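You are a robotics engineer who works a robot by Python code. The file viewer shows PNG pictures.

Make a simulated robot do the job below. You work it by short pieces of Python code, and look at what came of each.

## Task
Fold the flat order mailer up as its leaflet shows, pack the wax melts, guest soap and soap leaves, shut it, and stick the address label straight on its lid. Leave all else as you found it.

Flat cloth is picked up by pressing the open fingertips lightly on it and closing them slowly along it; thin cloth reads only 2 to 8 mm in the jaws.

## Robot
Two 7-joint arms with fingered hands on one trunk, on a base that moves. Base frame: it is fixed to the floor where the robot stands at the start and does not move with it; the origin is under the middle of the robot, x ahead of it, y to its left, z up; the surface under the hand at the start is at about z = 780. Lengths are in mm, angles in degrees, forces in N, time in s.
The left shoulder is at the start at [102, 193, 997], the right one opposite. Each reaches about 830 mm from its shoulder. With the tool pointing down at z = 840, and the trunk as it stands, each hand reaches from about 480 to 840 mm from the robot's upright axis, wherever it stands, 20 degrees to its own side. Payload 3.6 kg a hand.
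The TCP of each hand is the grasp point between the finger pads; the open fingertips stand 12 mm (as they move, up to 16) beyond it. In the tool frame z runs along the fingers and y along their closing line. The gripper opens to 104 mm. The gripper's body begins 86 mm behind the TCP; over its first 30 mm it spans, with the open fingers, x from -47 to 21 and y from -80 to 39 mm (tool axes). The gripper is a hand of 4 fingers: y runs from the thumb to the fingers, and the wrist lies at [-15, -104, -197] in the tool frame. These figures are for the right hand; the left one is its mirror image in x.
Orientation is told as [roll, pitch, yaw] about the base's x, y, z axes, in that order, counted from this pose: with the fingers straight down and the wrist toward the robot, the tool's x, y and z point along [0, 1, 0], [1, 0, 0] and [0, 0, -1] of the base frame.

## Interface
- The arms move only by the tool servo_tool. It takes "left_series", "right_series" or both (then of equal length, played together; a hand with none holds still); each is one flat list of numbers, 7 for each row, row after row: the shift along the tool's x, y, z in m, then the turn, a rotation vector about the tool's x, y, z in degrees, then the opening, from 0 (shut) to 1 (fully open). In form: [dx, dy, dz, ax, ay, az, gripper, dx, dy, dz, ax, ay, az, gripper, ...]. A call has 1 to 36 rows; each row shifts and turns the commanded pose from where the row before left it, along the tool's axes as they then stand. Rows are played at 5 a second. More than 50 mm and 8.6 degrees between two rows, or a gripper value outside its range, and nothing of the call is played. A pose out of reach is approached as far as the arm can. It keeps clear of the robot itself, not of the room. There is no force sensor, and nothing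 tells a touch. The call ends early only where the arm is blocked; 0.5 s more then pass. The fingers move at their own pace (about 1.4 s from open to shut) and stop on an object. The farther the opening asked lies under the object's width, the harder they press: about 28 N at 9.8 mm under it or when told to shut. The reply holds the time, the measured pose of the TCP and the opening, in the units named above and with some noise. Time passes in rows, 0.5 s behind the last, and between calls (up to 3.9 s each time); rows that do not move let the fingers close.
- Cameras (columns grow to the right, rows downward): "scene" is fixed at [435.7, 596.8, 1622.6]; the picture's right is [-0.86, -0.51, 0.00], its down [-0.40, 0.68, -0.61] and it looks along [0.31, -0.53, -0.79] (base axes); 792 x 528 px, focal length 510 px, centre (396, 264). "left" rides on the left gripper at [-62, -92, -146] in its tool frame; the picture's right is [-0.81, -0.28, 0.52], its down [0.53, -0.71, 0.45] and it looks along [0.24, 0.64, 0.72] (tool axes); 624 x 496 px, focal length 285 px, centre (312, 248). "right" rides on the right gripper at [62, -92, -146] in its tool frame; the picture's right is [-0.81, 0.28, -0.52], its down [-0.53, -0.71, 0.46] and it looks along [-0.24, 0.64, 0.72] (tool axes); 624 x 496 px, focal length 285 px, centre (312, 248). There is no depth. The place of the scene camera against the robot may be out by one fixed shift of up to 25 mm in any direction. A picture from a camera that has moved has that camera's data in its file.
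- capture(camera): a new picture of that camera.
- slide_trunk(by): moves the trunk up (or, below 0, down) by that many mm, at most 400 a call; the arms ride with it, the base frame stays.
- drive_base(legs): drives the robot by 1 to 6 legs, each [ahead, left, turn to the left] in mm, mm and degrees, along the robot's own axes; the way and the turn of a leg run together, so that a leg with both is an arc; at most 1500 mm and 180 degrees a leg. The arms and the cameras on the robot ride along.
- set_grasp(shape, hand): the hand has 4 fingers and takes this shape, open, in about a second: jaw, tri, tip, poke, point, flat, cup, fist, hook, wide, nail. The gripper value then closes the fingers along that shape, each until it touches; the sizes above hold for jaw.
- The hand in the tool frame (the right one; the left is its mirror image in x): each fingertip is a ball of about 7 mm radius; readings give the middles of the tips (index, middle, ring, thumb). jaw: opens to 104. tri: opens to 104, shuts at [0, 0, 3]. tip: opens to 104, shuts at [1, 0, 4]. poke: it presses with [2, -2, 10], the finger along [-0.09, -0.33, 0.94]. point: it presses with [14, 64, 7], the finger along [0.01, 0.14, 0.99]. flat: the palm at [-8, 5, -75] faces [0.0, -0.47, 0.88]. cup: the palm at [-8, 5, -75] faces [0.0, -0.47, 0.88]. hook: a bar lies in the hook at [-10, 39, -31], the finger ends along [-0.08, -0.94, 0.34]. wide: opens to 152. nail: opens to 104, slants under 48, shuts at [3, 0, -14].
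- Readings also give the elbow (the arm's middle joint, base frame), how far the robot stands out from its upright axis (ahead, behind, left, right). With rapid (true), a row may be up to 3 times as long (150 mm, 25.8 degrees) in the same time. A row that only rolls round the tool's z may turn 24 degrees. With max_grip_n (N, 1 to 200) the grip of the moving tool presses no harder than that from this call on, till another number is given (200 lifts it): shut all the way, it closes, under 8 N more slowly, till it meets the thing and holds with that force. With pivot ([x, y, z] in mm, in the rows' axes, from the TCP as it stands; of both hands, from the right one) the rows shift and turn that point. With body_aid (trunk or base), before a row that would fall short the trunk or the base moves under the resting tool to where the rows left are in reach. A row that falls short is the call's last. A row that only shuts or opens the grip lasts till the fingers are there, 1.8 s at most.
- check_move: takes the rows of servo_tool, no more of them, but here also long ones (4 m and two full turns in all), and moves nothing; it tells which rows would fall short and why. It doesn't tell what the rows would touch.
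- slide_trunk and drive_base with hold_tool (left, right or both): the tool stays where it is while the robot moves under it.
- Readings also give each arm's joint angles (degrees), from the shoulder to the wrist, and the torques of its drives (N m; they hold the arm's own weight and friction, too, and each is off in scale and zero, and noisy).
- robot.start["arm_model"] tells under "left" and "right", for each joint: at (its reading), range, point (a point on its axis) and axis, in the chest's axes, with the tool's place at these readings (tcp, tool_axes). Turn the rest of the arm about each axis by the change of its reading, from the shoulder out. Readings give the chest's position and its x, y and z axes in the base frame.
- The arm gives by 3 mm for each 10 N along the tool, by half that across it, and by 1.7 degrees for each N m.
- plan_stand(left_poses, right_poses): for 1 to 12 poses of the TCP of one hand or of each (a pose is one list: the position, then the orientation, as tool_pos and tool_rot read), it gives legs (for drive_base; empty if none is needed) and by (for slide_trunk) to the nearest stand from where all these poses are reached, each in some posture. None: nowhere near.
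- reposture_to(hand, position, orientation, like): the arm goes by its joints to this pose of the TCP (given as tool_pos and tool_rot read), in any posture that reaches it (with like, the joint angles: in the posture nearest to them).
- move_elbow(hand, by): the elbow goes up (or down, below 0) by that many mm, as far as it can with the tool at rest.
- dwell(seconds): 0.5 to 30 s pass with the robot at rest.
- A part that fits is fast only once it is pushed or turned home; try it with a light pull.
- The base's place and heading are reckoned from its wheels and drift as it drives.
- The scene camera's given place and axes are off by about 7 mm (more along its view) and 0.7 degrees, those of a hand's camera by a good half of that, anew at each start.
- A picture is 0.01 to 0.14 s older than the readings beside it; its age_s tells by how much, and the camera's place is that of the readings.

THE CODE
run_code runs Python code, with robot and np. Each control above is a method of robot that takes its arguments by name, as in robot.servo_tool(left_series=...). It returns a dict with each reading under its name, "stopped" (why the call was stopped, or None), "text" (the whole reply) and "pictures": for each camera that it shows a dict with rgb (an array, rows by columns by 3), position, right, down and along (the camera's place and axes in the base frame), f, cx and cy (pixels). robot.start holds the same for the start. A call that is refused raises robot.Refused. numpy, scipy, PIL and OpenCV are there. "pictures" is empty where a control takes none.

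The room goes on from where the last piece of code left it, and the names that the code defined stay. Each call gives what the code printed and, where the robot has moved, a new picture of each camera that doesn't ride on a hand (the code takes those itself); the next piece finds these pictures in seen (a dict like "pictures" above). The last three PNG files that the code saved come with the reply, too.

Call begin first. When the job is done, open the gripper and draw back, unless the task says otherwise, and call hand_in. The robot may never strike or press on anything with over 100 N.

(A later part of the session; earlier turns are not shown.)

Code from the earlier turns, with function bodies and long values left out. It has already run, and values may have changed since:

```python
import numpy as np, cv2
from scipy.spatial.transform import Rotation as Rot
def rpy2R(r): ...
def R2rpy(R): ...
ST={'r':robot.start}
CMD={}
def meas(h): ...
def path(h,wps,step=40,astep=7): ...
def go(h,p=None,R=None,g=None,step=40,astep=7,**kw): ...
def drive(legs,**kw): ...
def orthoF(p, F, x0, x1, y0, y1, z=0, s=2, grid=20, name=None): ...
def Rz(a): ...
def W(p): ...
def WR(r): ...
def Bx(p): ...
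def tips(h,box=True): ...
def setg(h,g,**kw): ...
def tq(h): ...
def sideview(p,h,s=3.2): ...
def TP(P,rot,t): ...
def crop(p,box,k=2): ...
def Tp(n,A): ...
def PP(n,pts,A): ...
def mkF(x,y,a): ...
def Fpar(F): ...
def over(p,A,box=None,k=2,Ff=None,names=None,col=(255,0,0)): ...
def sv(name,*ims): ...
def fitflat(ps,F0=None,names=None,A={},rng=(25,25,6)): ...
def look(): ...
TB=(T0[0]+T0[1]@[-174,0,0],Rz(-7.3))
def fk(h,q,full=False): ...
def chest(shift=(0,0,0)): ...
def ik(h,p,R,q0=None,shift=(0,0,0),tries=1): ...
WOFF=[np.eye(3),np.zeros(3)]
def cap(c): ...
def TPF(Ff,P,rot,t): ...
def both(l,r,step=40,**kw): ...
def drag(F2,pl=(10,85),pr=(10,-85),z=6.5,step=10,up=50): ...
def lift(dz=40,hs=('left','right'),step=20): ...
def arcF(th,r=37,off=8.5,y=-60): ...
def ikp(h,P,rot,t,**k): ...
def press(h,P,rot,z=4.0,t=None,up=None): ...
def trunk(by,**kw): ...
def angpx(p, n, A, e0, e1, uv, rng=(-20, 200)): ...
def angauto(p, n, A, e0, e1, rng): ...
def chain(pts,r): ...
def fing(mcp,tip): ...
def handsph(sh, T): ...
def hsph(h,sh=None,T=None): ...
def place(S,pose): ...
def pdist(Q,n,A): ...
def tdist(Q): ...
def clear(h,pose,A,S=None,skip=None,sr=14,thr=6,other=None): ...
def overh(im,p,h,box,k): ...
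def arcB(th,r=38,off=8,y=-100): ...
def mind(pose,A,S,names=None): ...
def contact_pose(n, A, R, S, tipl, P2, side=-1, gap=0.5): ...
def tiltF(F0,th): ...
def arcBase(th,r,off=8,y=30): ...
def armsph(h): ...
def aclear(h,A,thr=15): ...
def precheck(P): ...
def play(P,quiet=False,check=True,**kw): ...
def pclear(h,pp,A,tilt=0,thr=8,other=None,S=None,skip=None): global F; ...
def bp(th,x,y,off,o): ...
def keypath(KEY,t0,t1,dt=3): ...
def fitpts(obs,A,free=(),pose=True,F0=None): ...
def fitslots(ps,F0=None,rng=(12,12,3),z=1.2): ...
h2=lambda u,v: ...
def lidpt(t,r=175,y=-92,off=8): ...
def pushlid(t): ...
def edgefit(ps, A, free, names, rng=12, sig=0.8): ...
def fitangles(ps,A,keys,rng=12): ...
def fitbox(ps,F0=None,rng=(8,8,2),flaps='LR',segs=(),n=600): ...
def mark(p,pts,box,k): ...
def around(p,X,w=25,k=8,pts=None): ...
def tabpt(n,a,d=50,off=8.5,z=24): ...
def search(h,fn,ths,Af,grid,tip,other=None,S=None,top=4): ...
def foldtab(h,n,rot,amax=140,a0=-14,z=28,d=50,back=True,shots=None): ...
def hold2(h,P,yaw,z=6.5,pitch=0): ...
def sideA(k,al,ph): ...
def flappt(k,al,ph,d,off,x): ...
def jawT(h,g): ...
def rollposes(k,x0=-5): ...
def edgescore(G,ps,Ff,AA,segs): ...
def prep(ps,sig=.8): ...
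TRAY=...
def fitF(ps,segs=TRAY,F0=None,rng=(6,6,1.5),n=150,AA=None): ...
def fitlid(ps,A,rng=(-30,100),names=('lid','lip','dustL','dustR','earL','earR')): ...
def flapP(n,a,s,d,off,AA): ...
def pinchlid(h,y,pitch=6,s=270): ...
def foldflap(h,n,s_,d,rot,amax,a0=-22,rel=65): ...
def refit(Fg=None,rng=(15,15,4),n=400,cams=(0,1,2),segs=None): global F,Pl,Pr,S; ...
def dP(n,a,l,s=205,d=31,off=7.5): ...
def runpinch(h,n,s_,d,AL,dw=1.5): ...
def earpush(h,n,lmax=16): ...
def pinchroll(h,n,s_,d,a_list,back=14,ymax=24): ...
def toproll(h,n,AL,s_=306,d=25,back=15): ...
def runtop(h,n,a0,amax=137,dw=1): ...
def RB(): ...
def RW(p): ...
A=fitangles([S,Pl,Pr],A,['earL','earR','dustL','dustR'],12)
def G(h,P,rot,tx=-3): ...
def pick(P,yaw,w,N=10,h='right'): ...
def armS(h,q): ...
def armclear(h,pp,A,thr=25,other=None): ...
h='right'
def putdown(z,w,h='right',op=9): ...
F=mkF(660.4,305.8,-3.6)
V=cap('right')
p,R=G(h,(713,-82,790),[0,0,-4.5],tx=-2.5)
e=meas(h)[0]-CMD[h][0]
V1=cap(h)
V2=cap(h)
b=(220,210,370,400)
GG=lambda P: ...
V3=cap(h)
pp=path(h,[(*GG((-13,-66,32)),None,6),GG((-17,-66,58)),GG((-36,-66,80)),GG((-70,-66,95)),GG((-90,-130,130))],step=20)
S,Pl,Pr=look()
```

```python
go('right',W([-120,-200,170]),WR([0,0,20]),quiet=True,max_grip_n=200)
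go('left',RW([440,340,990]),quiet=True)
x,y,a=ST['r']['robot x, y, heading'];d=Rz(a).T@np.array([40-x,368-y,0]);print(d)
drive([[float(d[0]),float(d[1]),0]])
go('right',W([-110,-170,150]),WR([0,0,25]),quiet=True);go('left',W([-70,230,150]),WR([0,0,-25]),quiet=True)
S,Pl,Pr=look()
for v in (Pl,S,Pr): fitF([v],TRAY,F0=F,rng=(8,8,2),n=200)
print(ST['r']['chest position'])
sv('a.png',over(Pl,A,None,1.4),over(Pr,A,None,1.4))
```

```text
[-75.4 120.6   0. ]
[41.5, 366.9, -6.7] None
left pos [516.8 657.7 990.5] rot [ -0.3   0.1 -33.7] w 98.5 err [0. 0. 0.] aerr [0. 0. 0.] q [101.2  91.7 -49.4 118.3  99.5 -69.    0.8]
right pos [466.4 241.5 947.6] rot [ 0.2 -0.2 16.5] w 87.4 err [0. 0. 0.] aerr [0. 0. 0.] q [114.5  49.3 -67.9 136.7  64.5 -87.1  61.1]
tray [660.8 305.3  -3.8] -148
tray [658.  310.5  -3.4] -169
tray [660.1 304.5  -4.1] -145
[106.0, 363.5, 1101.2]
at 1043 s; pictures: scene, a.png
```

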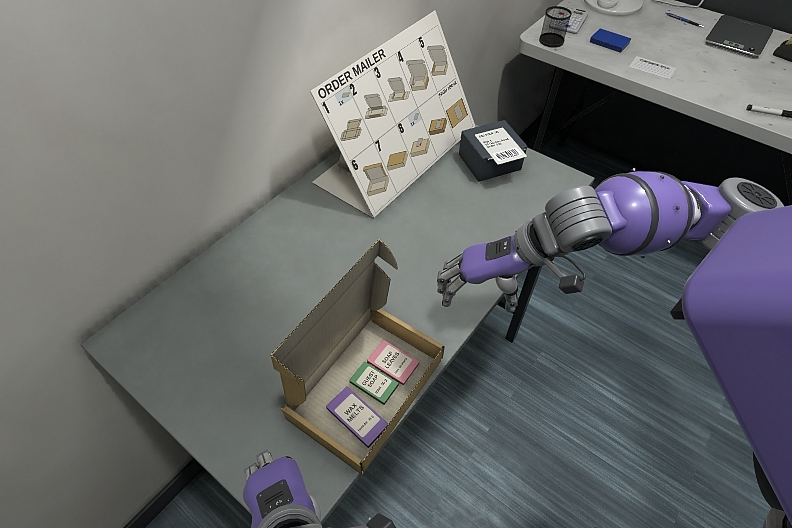

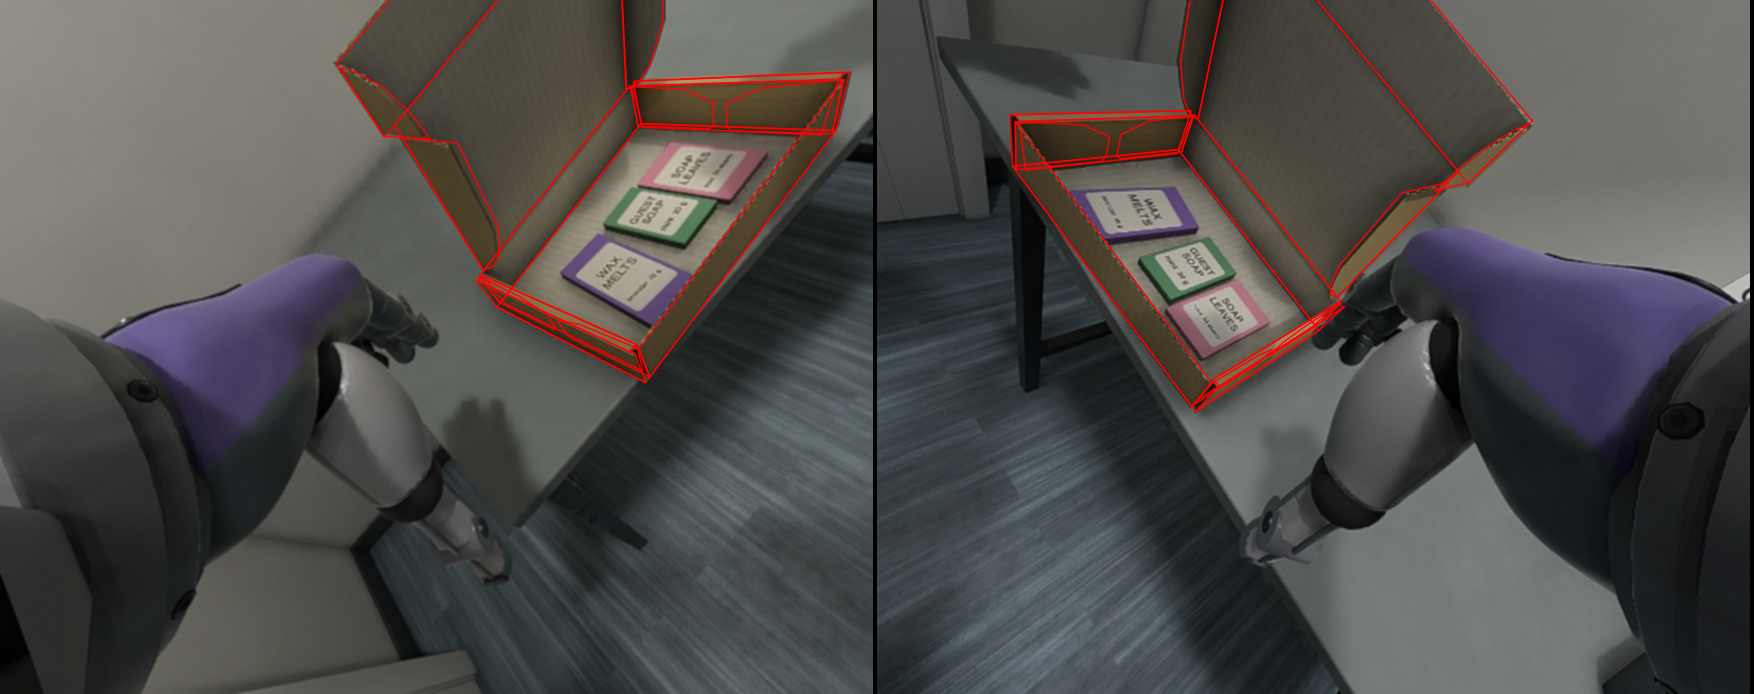

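```python
F=mkF(660.5,305.,-3.9);WOFF[1]=np.array([2.4,-5.4,0.])
def spinepose(h,z,roll=45,xc=-2,y=121.5,g=0.9):
    sg=1 if h=='left' else -1;T=jawT(h,g);R=rpy2R([-roll*sg,0,0]);d=R@(T[0]-T[3]);d/=np.linalg.norm(d)
    ax=np.cross(d,[1,0,0]);R=Rot.from_rotvec(ax/np.linalg.norm(ax)*np.arcsin(np.linalg.norm(ax))).as_matrix()@R
    return (*TP([xc,y*sg,z],R,(T[0]+T[3])/2),g)
PLh=spinepose('left',55.5);SL=hsph('left','jaw',jawT('left',.9));print(R2rpy(F[1].T@PLh[1]),ik('left',*PLh[:2],tries=3))
for l in (8,20,40,60,80,90): print(l,clear('left',PLh,{**A,'lid':l},S=SL,thr=8))
QL=place(SL,PLh)
def lidpose(l,pitch,s=148,off=8,y=-10,yaw=10,h='right'):
    AA={**A,'lid':l};R,t=Tp('lid',AA);P=PP('lid',(127.5+s,y),AA)-R[:,2]*off
    return TP(P,Rz(yaw)@rpy2R([0,pitch,0]),jawT(h,1)[1])
SR=hsph('right','jaw',jawT('right',1))
for l,pt in [(8,12),(20,10),(30,8),(45,5),(60,0),(75,0),(90,0)]:
    P=lidpose(l,pt,yaw=0);print(l,Bx(P[0]),clear('right',P,{**A,'lid':l},S=SR,thr=10,other=QL),'%d/%d'%ik('right',*P,tries=2)[1:])
```

```text
[-45.    2.    2.5] (array([ 74.9,  46.3, -42.9,  95.8,  66.3, -46.2,  52.3]), np.float64(0.0010633630819191738), np.float64(48.18095014110932))
8 {'ftL': 2, 'btL': 3, 'sideL': -2, 'spL': -2, 'inL': -1}
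20 {'ftL': 2, 'btL': 3, 'sideL': -2, 'spL': -2, 'inL': -1, 'dustL': 7}
40 {'ftL': 2, 'btL': 3, 'sideL': -2, 'spL': -2, 'inL': -1, 'dustL': 5}
60 {'lid': 4, 'ftL': 2, 'btL': 3, 'sideL': -2, 'spL': -2, 'inL': -1, 'dustL': 3}
80 {'lid': 1, 'ftL': 2, 'btL': 3, 'sideL': -2, 'spL': -2, 'inL': -1, 'dustL': 1}
90 {'lid': 3, 'ftL': 2, 'btL': 3, 'sideL': -2, 'spL': -2, 'inL': -1, 'dustL': 3}
8 [ 10.4   1.  212.2] {'lid': 0, 'lip': 0} 0/30
20 [-20.5   1.  204.3] {'lid': 0, 'lip': 3} 0/30
30 [-44.9   1.  192.6] {'lid': 0, 'lip': 4} 0/30
45 [-77.4   1.  167.7] {'lid': 0, 'lip': 6} 0/30
60 [-103.2    1.   133.2] {'lid': 0, 'lip': 7} 0/29
75 [-119.9    1.    98.3] {'lid': 0, 'lip': 7} 0/26
90 [-127.     1.    60.3] {'front': 6, 'lid': 0, 'lip': 7} 0/25
at 1043 s; pictures: none, as the robot has not moved
```

```python
P=spinepose('left',66,y=122)
pp=path('left',[(P[0]+F[1]@[0,50,35],P[1],P[2]),P],step=25);print(pclear('left',pp,A,S=SL,thr=8));play({'left':pp});robot.dwell(seconds=.5)
Pl=cap('left');print(tips('left'));fitF([Pl],TRAY,F0=F,rng=(4,4,1),n=60)
Pr=cap('right');S=cap('scene')
sv('a.png',over(Pl,A,(200,120,520,460),2.4),around(Pr,W([0,122,55]),60,6,[(t,7) for t in tips('left',False)]))
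```

```text
{'sideL': (3, 10), 'spL': (3, 10), 'dustL': (8, 10)}
left pos [669.8 430.3 846. ] rot [-44.9   1.7  -1.6] w 93.6 err [ 2.6 -1.  -0.2] aerr [ 0.  -0.3 -0.2] q [ 82.8  50.5 -53.8  95.7  70.2 -40.8  55.2]
[[ 54.4 120.5  64.9]
 [ 54.2 133.3  53.6]
 [ 53.8 147.   44.4]
 [-54.2 121.7  65.1]]
tray [658.  306.3  -3.9] -135
at 1046 s; pictures: scene, a.png
```

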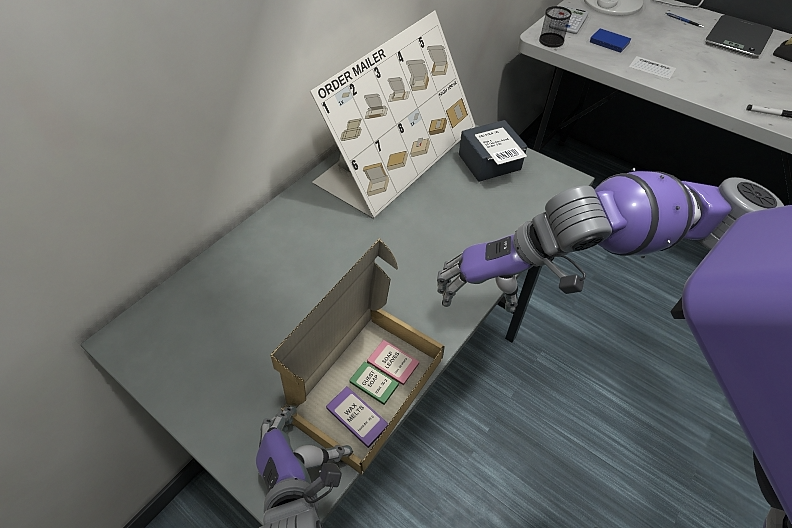

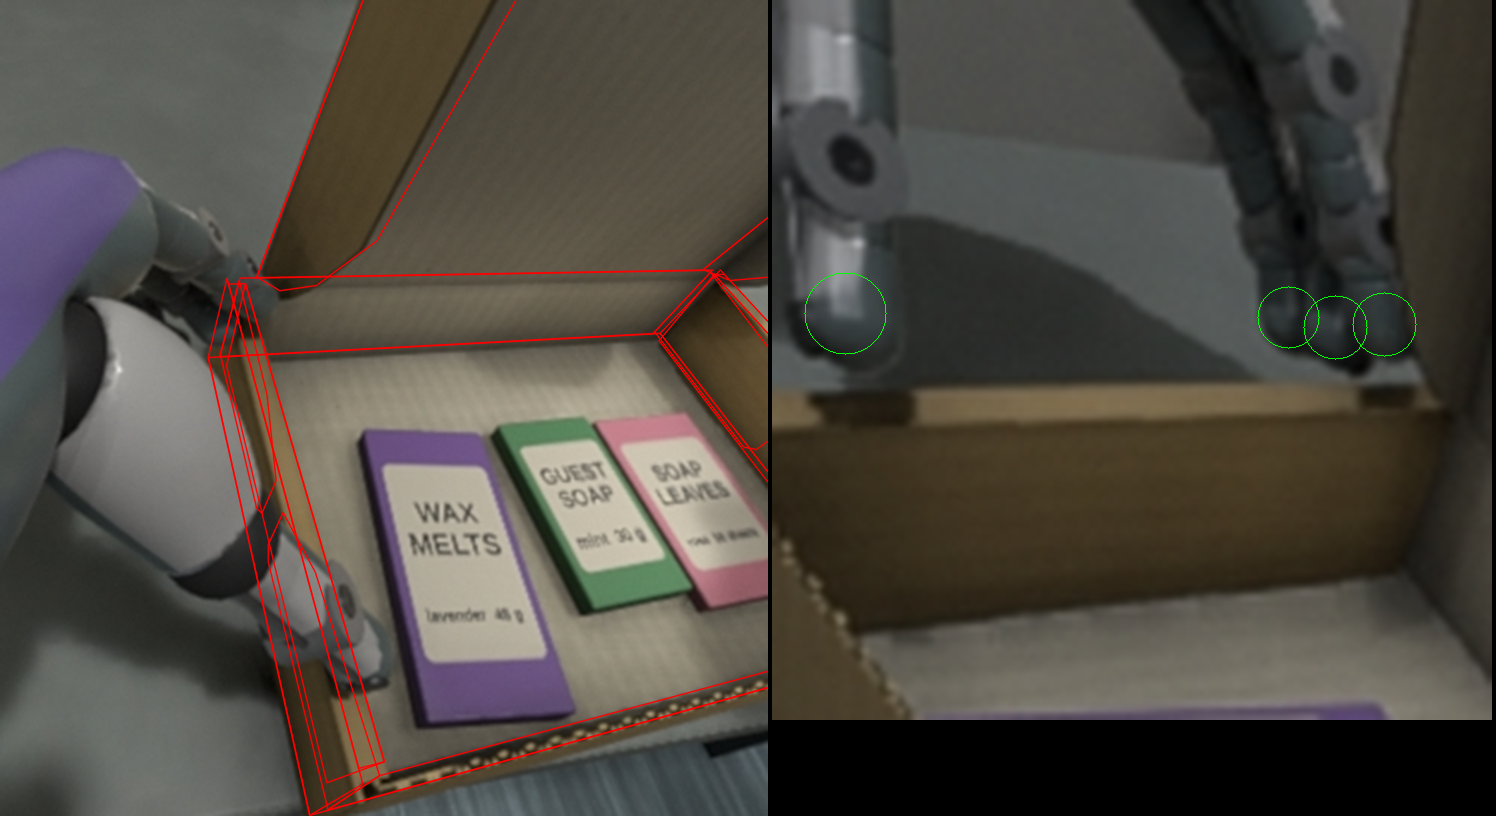

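```python
P=spinepose('left',60,xc=-5,y=124);go('left',*P,quiet=True);t0=tq('left')
P=spinepose('left',52.5,xc=-5,y=124);go('left',*P,step=2.5);print(tips('left'),tq('left')-t0)
QL=place(hsph('left'),meas('left'))
h='right';P0=lidpose(8,12,off=20,yaw=0)
pp=path(h,[(W([-110,-60,290]),P0[1],1.0),(P0[0]+[0,0,85],),P0],step=25);print(pclear(h,pp,A,S=SR,thr=10,other=QL),armclear(h,pp,A));play({h:pp})
S,Pl,Pr=look()
sv('a.png',over(Pl,A,(200,0,624,460),1.6),over(Pr,A,None,1.5))
```

```text
left pos [666.  435.  835.4] rot [-45.    1.6  -1.7] w 93.7 err [1.7 1.5 2.7] aerr [-0.1 -0.4 -0.3] q [ 81.3  50.9 -53.8  95.4  70.4 -39.3  54.1]
[[ 50.3 124.8  54.4]
 [ 50.2 137.6  43.1]
 [ 49.8 151.3  33.9]
 [-59.6 124.4  56.9]] [-1.8 -0.6 -2.7 -0.3 -0.1 -0.4 -0.2]
{} ({}, 20)
right pos [683.  304.2 992.3] rot [-0.1 11.9 -3.8] w 96.2 err [ 0.2 -0.3 -1.5] aerr [-0.1 -0.1  0.1] q [131.6   9.6 -81.2  60.9  73.4 -86.3  48.2]
at 1052 s; pictures: scene, a.png
```

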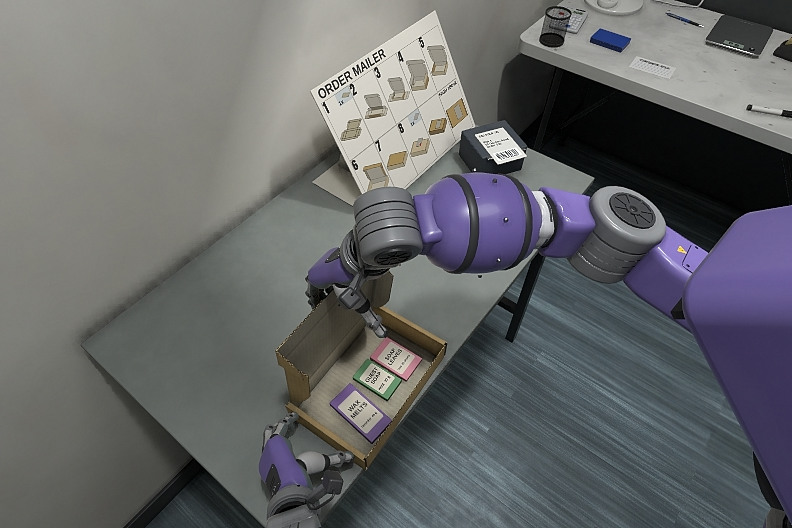

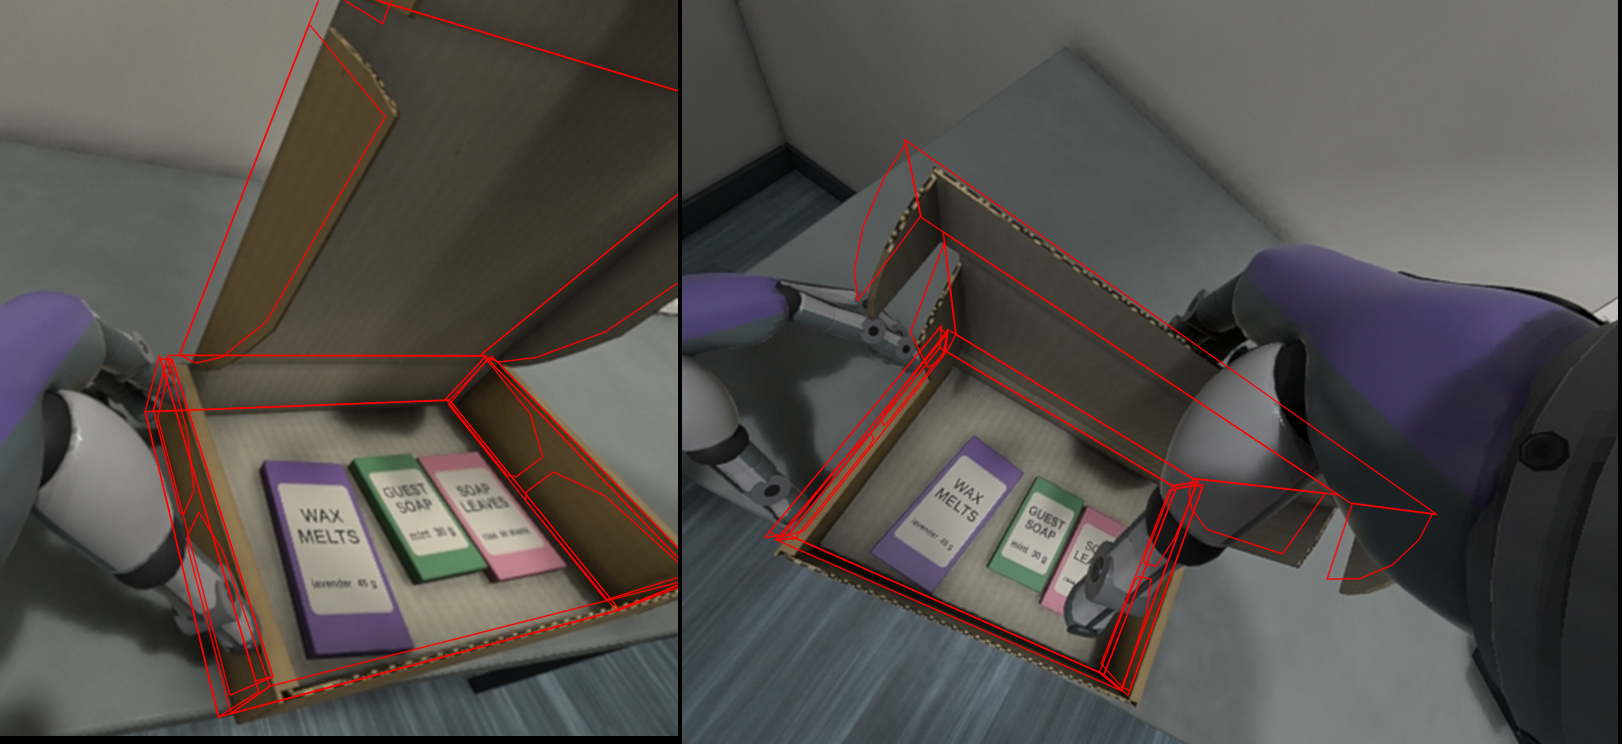

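```python
go('left',CMD['left'][0]+[0,0,13],step=5,quiet=True);robot.dwell(seconds=.5)
S,Pl,Pr=look();Fs=[Fpar(fitF([v],TRAY,F0=F,rng=(12,12,3),n=300)) for v in (Pl,S,Pr)]
F=mkF(*np.mean(Fs,0));print(Fpar(F),TB[1].T@(F[0]-TB[0]))
sv('a.png',over(Pl,A,(200,120,520,460),2.4),over(Pr,A,(0,100,340,496),2))
```

```text
tray [656.9 298.1  -3.5] -132
tray [659.4 296.2  -3.5] -164
tray [655.9 295.4  -3.5] -148
[657.4 296.6  -3.5] [85.  -4.1  0. ]
at 1056 s; pictures: scene, a.png
```

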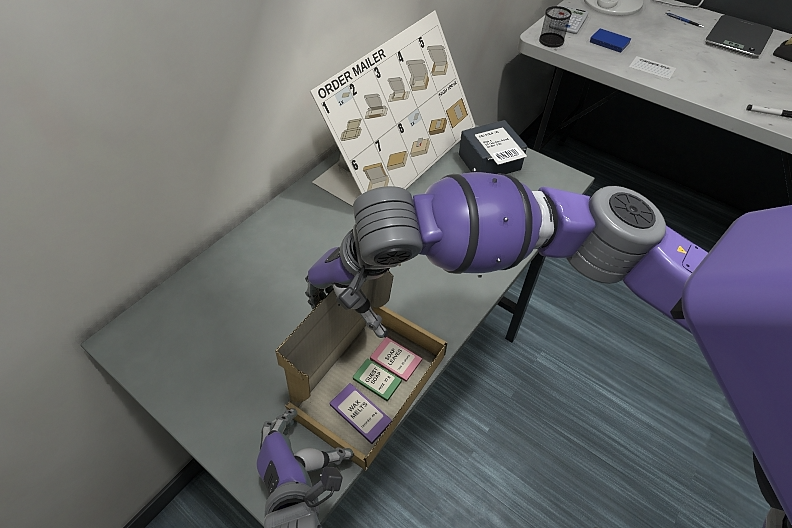

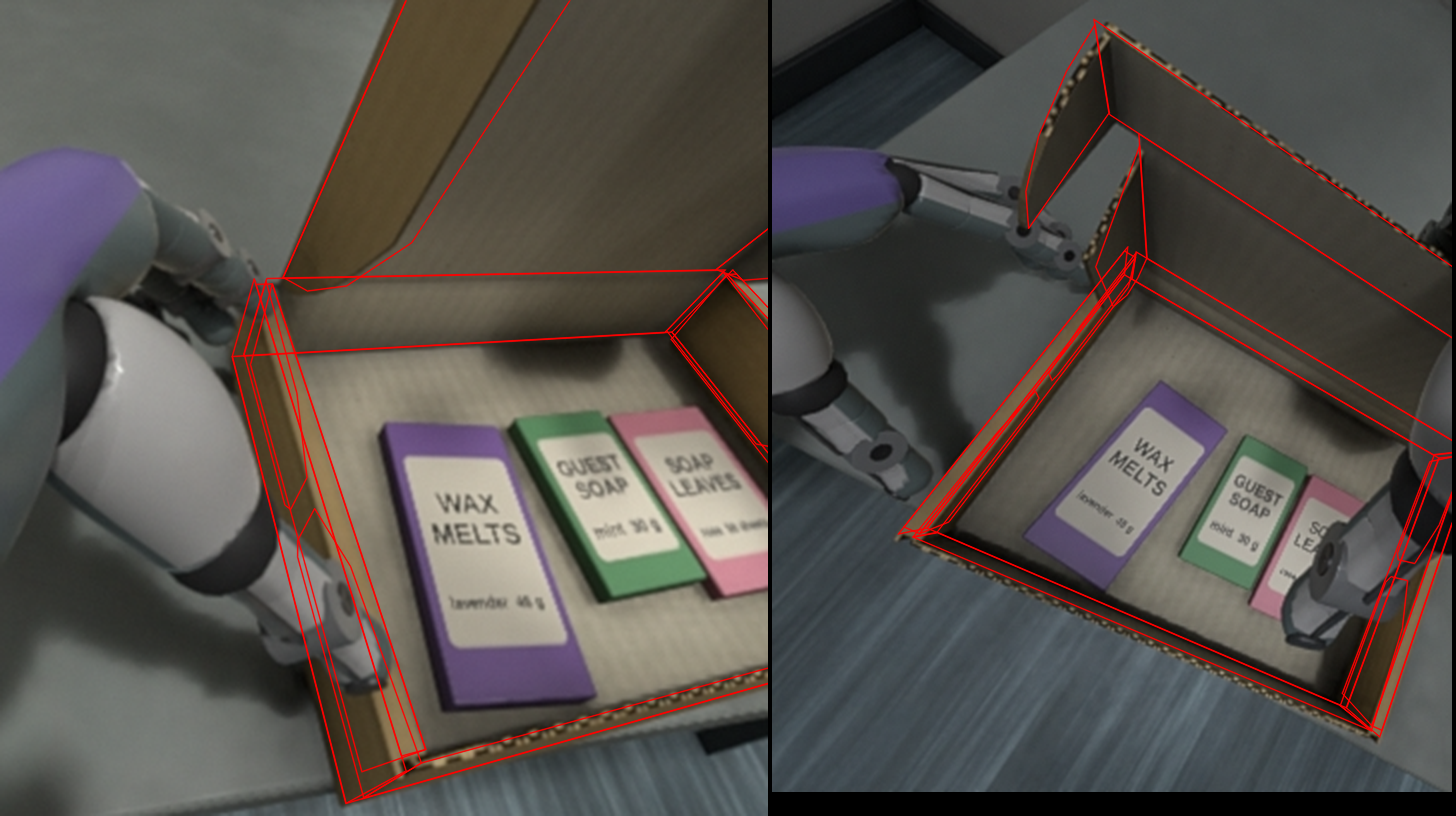

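```python
F=mkF(657.0,297.6,-3.5)
P=spinepose('left',66,roll=33,xc=-5,y=120.5)
print([clear('left',spinepose('left',56,roll=33,xc=-5,y=120.5),{**A,'lid':l},S=SL,thr=6) for l in (8,40,60,80)])
go('left',*P,step=8,astep=4,quiet=True);robot.dwell(seconds=.5);T=tips('left');print(T)
dy=120.7-(T[0,1]+T[3,1])/2;t0=tq('left');ims=[]
for z in (59,56,53.5):
    go('left',*spinepose('left',z,roll=33,xc=-5,y=120.5+dy),step=2,quiet=True);T=tips('left');print(z,T[[0,3]].ravel(),tq('left')-t0)
    S=cap('scene');fitF([S],TRAY,F0=F,rng=(4,4,1),n=40)
Pl=cap('left');Pr=cap('right')
sv('a.png',over(Pl,A,(200,120,520,460),2.4),crop(Pr,(0,150,200,400),3.4))
```

```text
[{'ftL': 2, 'btL': 4, 'sideL': -1, 'spL': -2, 'inL': -1}, {'ftL': 2, 'btL': 4, 'sideL': -1, 'spL': -2, 'inL': -1, 'dustL': 5}, {'lid': 4, 'ftL': 2, 'btL': 4, 'sideL': -1, 'spL': -2, 'inL': -1, 'dustL': 2}, {'lid': 0, 'ftL': 2, 'btL': 4, 'sideL': -1, 'spL': -2, 'inL': -1, 'dustL': 0}]
[[ 49.8 119.6  66.3]
 [ 49.2 134.9  56.2]
 [ 48.7 150.2  50.1]
 [-58.4 119.6  66.3]]
59 [ 49.4 121.7  59.  -58.8 121.7  59. ] [ 0.1  0.1  0.7  0.5  0.1  0.2 -0. ]
tray [659.1 295.7  -3.2] -150
56 [ 48.9 122.6  56.5 -59.3 122.8  56.5] [ 0.1 -1.3  0.  -0.2  0.2 -0.  -0.1]
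tray [659.6 295.8  -3.6] -150
53.5 [ 48.2 122.1  55.6 -60.3 122.2  56. ] [-1.5 -0.3 -1.3 -0.   0.1 -0.3 -0.1]
tray [659.5 295.9  -3.5] -150
at 1064 s; pictures: scene, a.png
```

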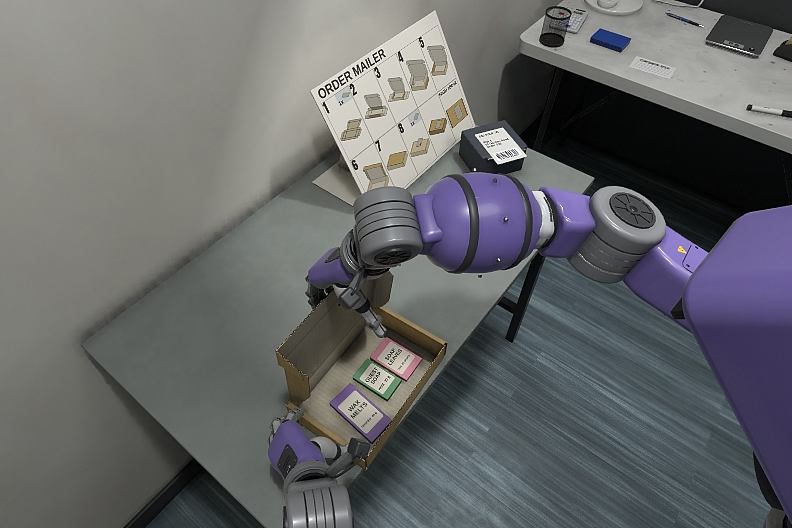

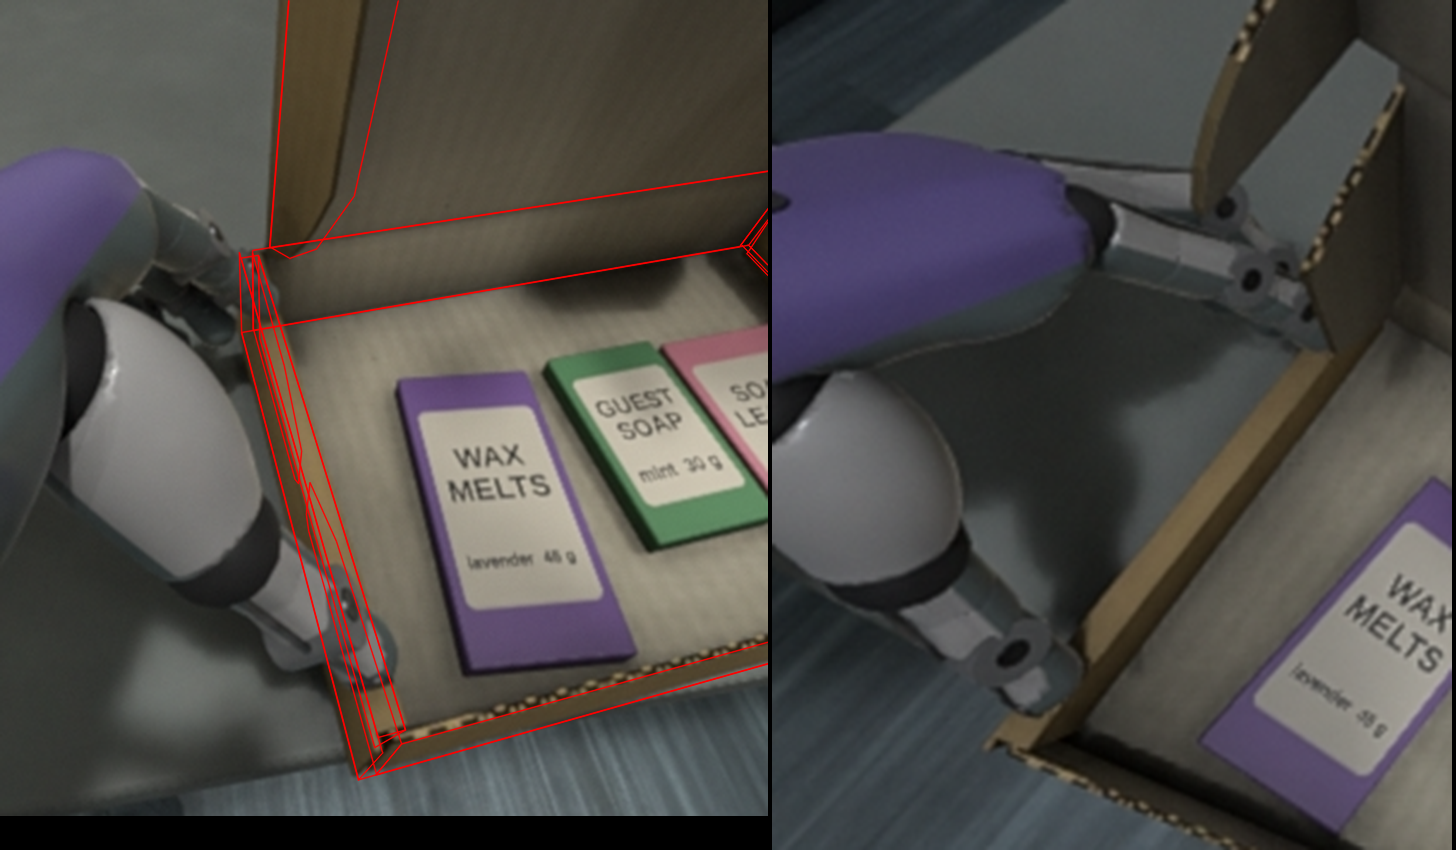

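```python
h='right'
seq=[(8,12),(14,11),(20,10),(25,9),(30,8),(37,7),(45,5),(52,3),(60,0)]
play({h:path(h,[lidpose(l,pt,yaw=0,off=8) for l,pt in seq],step=8)})
S,Pl,Pr=look();A=edgefit([S,Pl,Pr],{**A,'lid':60},['lid','lip'],['lid','lip'],8);print(A['lid'],A['lip'],tips('left')[[0,3]])
fitF([S],TRAY,F0=F,rng=(4,4,1),n=40)
sv('a.png',over(Pl,A,None,1.4),over(Pr,A,None,1.4))
```

```text
right pos [553.7 307.  913.6] rot [ 0.1 -0.1 -3.4] w 96.6 err [-0.4  2.1  0.4] aerr [ 0.1 -0.1  0.1] q [123.2  27.8 -86.3 115.1  54.7 -89.4  83.8]
63.0 1.0 [[ 47.1 122.   54.8]
 [-60.6 123.2  55.9]]
tray [653.4 297.1  -3.4] -92
at 1072 s; pictures: scene, a.png
```

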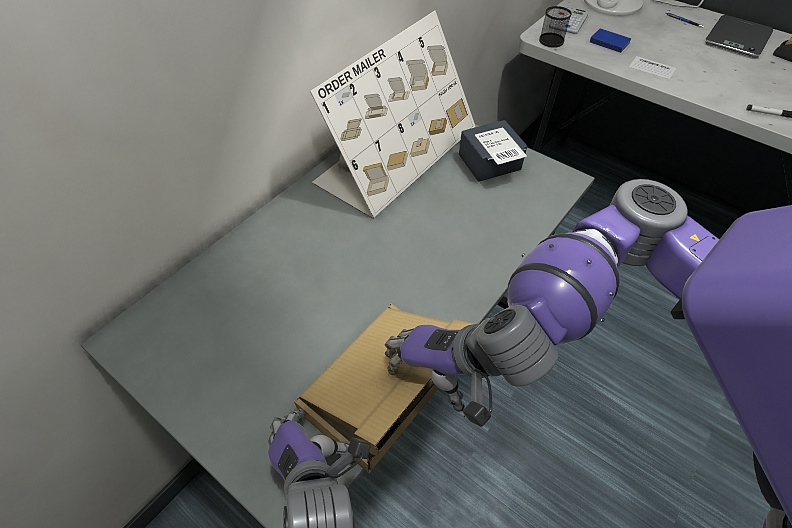

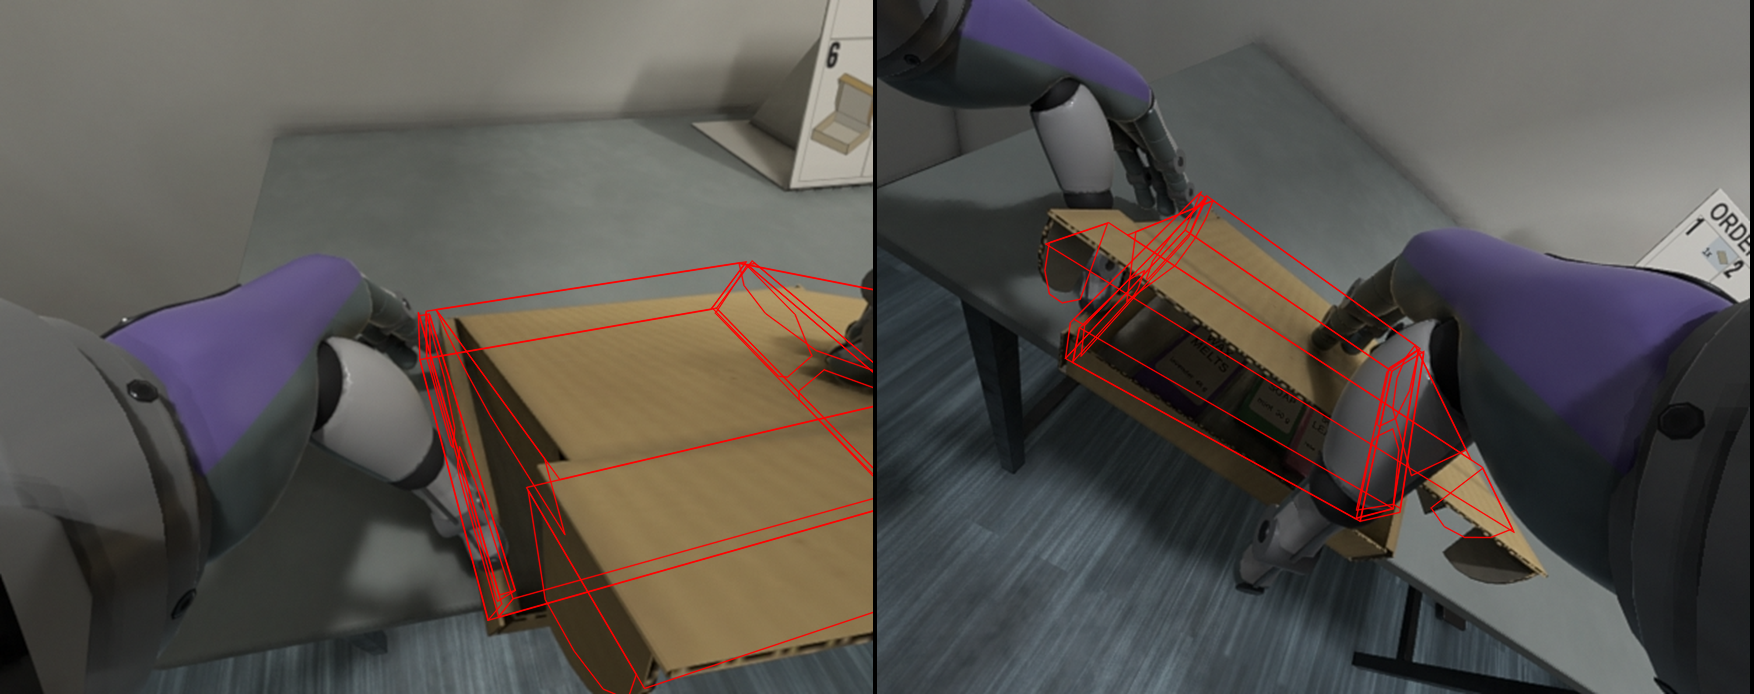

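```python
print(TRAY)
sv('a.png',crop(Pl,(300,180,624,496),2.6),crop(Pr,(90,120,500,440),2.4));sv('b.png',crop(S,(260,280,500,500),4))
```

```text
[('front', (-126, -118), (-126, 118)), ('base', (-80.8, -123, -0.8), (-80.8, 123, -0.8)), ('base', (-80, 124.3, -0.8), (80, 124.3, -0.8)), ('base', (-77, 124.3, 48), (77, 124.3, 48)), ('base', (-77, 116.2, 48), (77, 116.2, 48)), ('base', (-74, 115.2, 0.8), (74, 115.2, 0.8)), ('base', (-80, 124, 0), (-80, 124, 47)), ('base', (80, 124, 0), (80, 124, 47)), ('base', (-80, -124.3, -0.8), (80, -124.3, -0.8)), ('base', (-77, -124.3, 48), (77, -124.3, 48)), ('base', (-77, -116.2, 48), (77, -116.2, 48)), ('base', (-74, -115.2, 0.8), (74, -115.2, 0.8)), ('base', (-80, -124, 0), (-80, -124, 47)), ('base', (80, -124, 0), (80, -124, 47))]
at 1072 s; pictures: a.png, b.png
```

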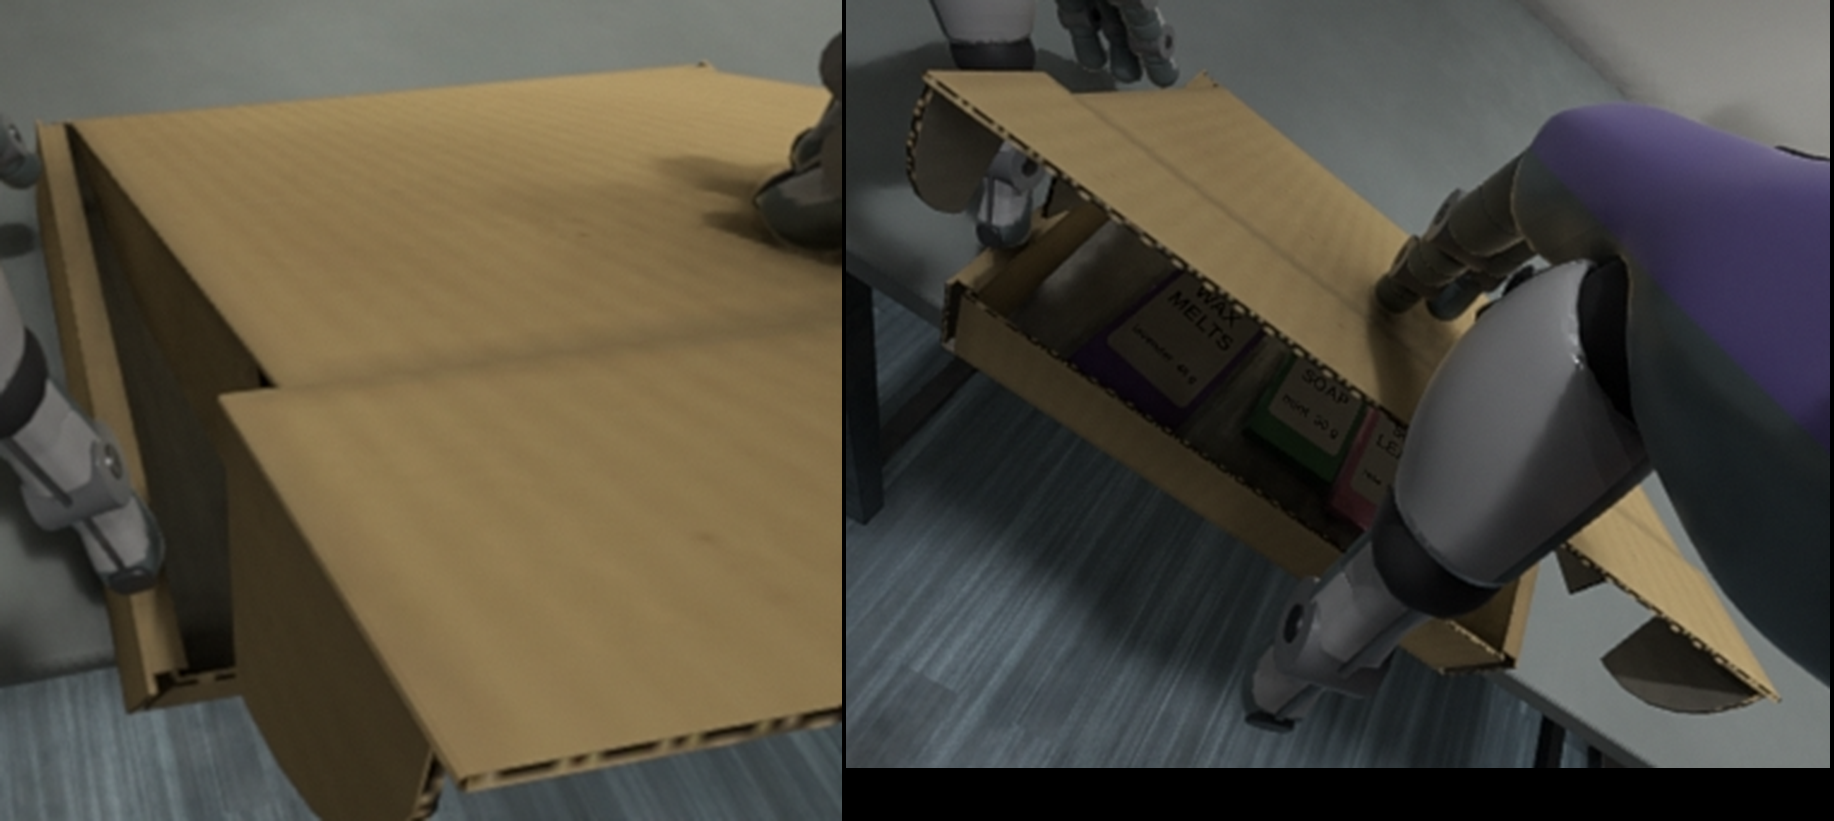

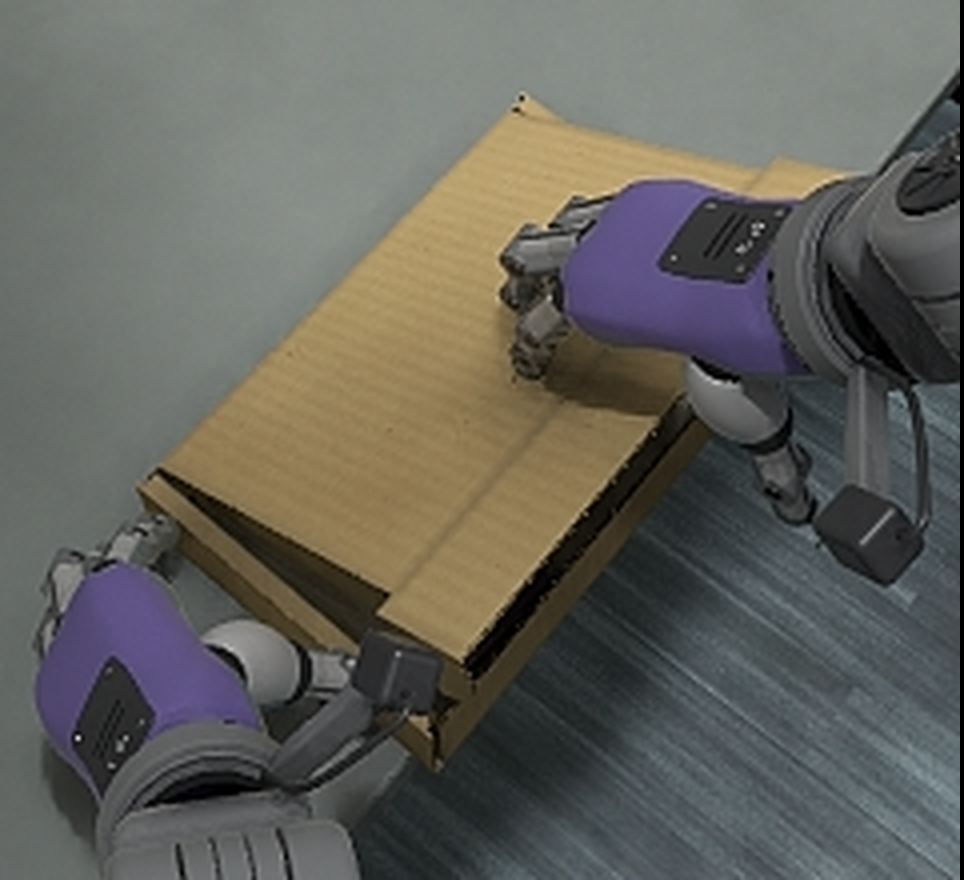

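```python
cl=lambda u,v:(300+u/2.6,180+v/2.6);cr=lambda u,v:(90+(u-846)/2.4,120+v/2.4);cs=lambda u,v:(260+u/4,280+v/4)
oL=[(Pl,'lip',(289.5,122.2,-.8),cl(220,396)),(Pl,'lip',(335,122,-.8),cl(462,783)),(Pl,'base',(80,124,47),cl(38,122)),(Pl,'base',(-80,124,-.8),cl(130,711)),(Pl,'base',(80,-124,47),cl(705,64))]
oR=[(Pr,'lip',(335,122,-.8),cr(926,72)),(Pr,'lip',(289.5,122,-.8),cr(1045,72)),(Pr,'lip',(335,-122,-.8),cr(1781,700)),(Pr,'base',(-80,124,-.8),cr(945,345)),(Pr,'base',(-80,-124,47),cr(1516,662)),(Pr,'base',(-80,-124,-.8),cr(1443,672))]
oS=[(S,'base',(80,124,47),cs(137,487)),(S,'base',(80,-124,47),cs(525,93)),(S,'base',(-80,124,-.8),cs(437,770)),(S,'lip',(289.5,122,-.8),cs(378,614)),(S,'lip',(289.5,-122,-.8),cs(776,157))]
for o in (oL,oR,oS): fitpts(o,A,('lid',))
F,A=fitpts(oL+oR+oS,A,('lid','lip'));print(TB[1].T@(F[0]-TB[0]),tips('right'),tips('left'))
```

```text
fit [638.7 292.5  -8.6] {'lid': 58.2} res [ 1.1  1.3 -0.8 -0.8  0.8 -0.1  0.2  2.  -0.3 -1.1]
fit [637.8 290.1  -8.6] {'lid': 58.2} res [ 0.2  0.5 -0.2 -0.7 -0.7 -1.1 -0.6 -0.5  0.5  1.7  1.2  0.6]
fit [639.9 291.1  -8.5] {'lid': 58.5} res [ 0.1 -0.9 -0.7 -0.2  0.   1.  -0.1  0.2  0.5 -0.4]
fit [638.9 291.4  -8.8] {'lid': 58.4, 'lip': 1.7} res [ 3.1  0.7  0.8 -1.2  2.2 -0.7  1.3  0.6  0.9 -1.2 -2.1 -0.4 -1.5 -2.3 -4.3 -2.1 -1.1 -2.5 -0.6  0.2  0.2 -0.7  0.4 -1.   0.1  0.2 -0.1  1.5 -0.1  0.6  1.2
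  0.2]
[ 67.3 -11.6   0. ] [[ -37.1   12.8  128.8]
 [ -27.2   -2.9  129.8]
 [ -24.6  -20.7  133.8]
 [-146.    -3.2  132.2]] [[ 52.7 134.8  54.8]
 [ 50.6 149.9  44.7]
 [ 48.7 165.1  38.6]
 [-54.7 126.   55.9]]
at 1072 s; pictures: none, as the robot has not moved
```

```python
F=mkF(638.8,291.3,-8.6);A['lid']=58.3
p=CMD['left'][0];play({'left':path('left',[(p+F[1]@[0,4,5],None,None,4),(p+F[1]@[0,50,20],None,None,15)])},quiet=True)
h='right';seq=[(60,135,5),(66,131,4),(72,127,3),(78,123,2),(84,120,1),(88,118,0)]
pp=path(h,[lidpose(l,0,s=s,yaw=yw,off=8,y=-3) for l,s,yw in seq],step=6);print(armclear(h,pp,A));play({h:pp});print(tips(h))
S,Pl,Pr=look()
sv('a.png',over(Pl,{**A,'lid':88},None,1.4),over(Pr,{**A,'lid':88},None,1.4))
```

```text
({}, 26)
right pos [545.1 313.6 846.1] rot [-0.1 -0.3 -8.3] w 101.2 err [ 0.7 -0.1  1.7] aerr [-0.1 -0.3  0.3] q [116.1  25.2 -91.9 115.1  45.  -90.1  92.8]
[[ -45.8   14.    61.5]
 [ -37.3   -2.6   62.5]
 [ -36.3  -20.6   66.6]
 [-155.7    7.2   63.8]]
at 1079 s; pictures: scene, a.png
```

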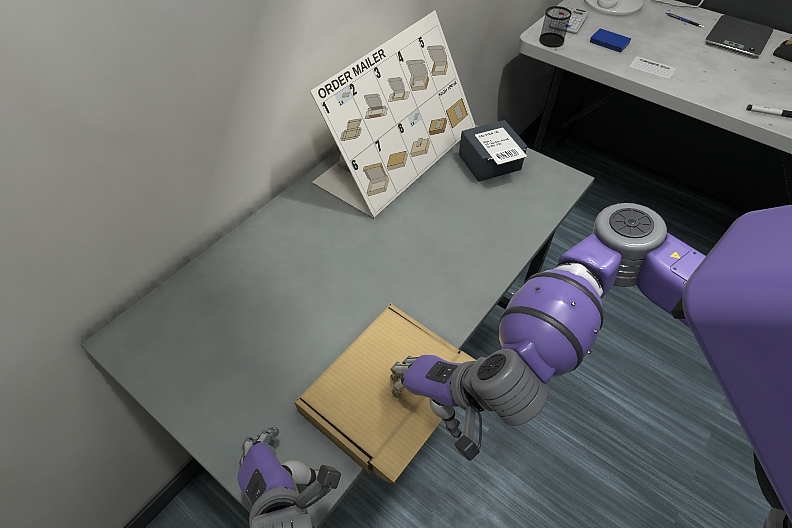

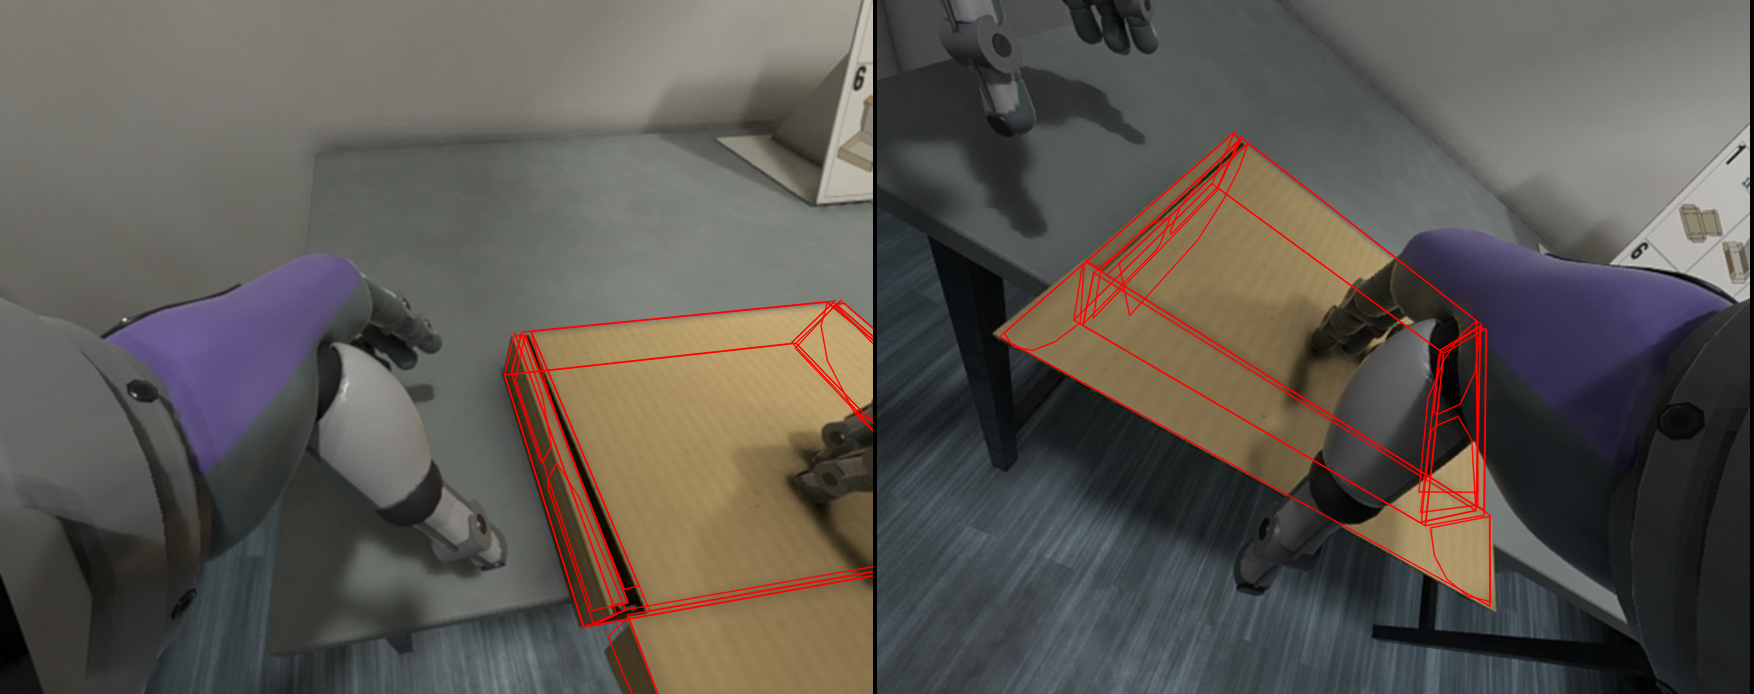

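```python
t0=tq('right');go('right',CMD['right'][0]-[0,0,8],step=2.5,quiet=True);print(tips('right'),tq('right')-t0)
A.update(lid=90.3,lip=1.5)
CAMO={'left':np.array([-62,-92,-146.]),'right':np.array([62,-92,-146.])}
def campose(h,C,rot): return TP(C,rot,CAMO[h])
QR=place(hsph('right'),meas('right'))
h='left';P=campose(h,(-190,121.5,48),[0,-58,6]);print(Bx(P[0]),ik(h,*P,tries=3))
SL0=hsph(h,'jaw',jawT(h,0))
pp=path(h,[(W([-20,205,95]),None,0.),(P[0]+[0,0,35]+F[1]@[0,12,0],P[1]),P],step=20);print(pclear(h,pp,A,S=SL0,thr=12,other=QR),armclear(h,pp,A))
```

```text
[[ -36.6   14.6   57.2]
 [ -37.1   -2.1   55.9]
 [ -36.2  -20.1   59.9]
 [-155.4    7.9   56.6]] [-2.1  1.2 -1.6 -0.   0.8  0.3 -0.1]
[-24.9 201.2  48.7] (array([ 42.9,  40.3, -38.9, 114.2, -56.3, -48.1,  89.6]), np.float64(0.0035480264179660946), np.float64(29.835570507207265))
{} ({}, 20)
at 1080 s; pictures: scene
```

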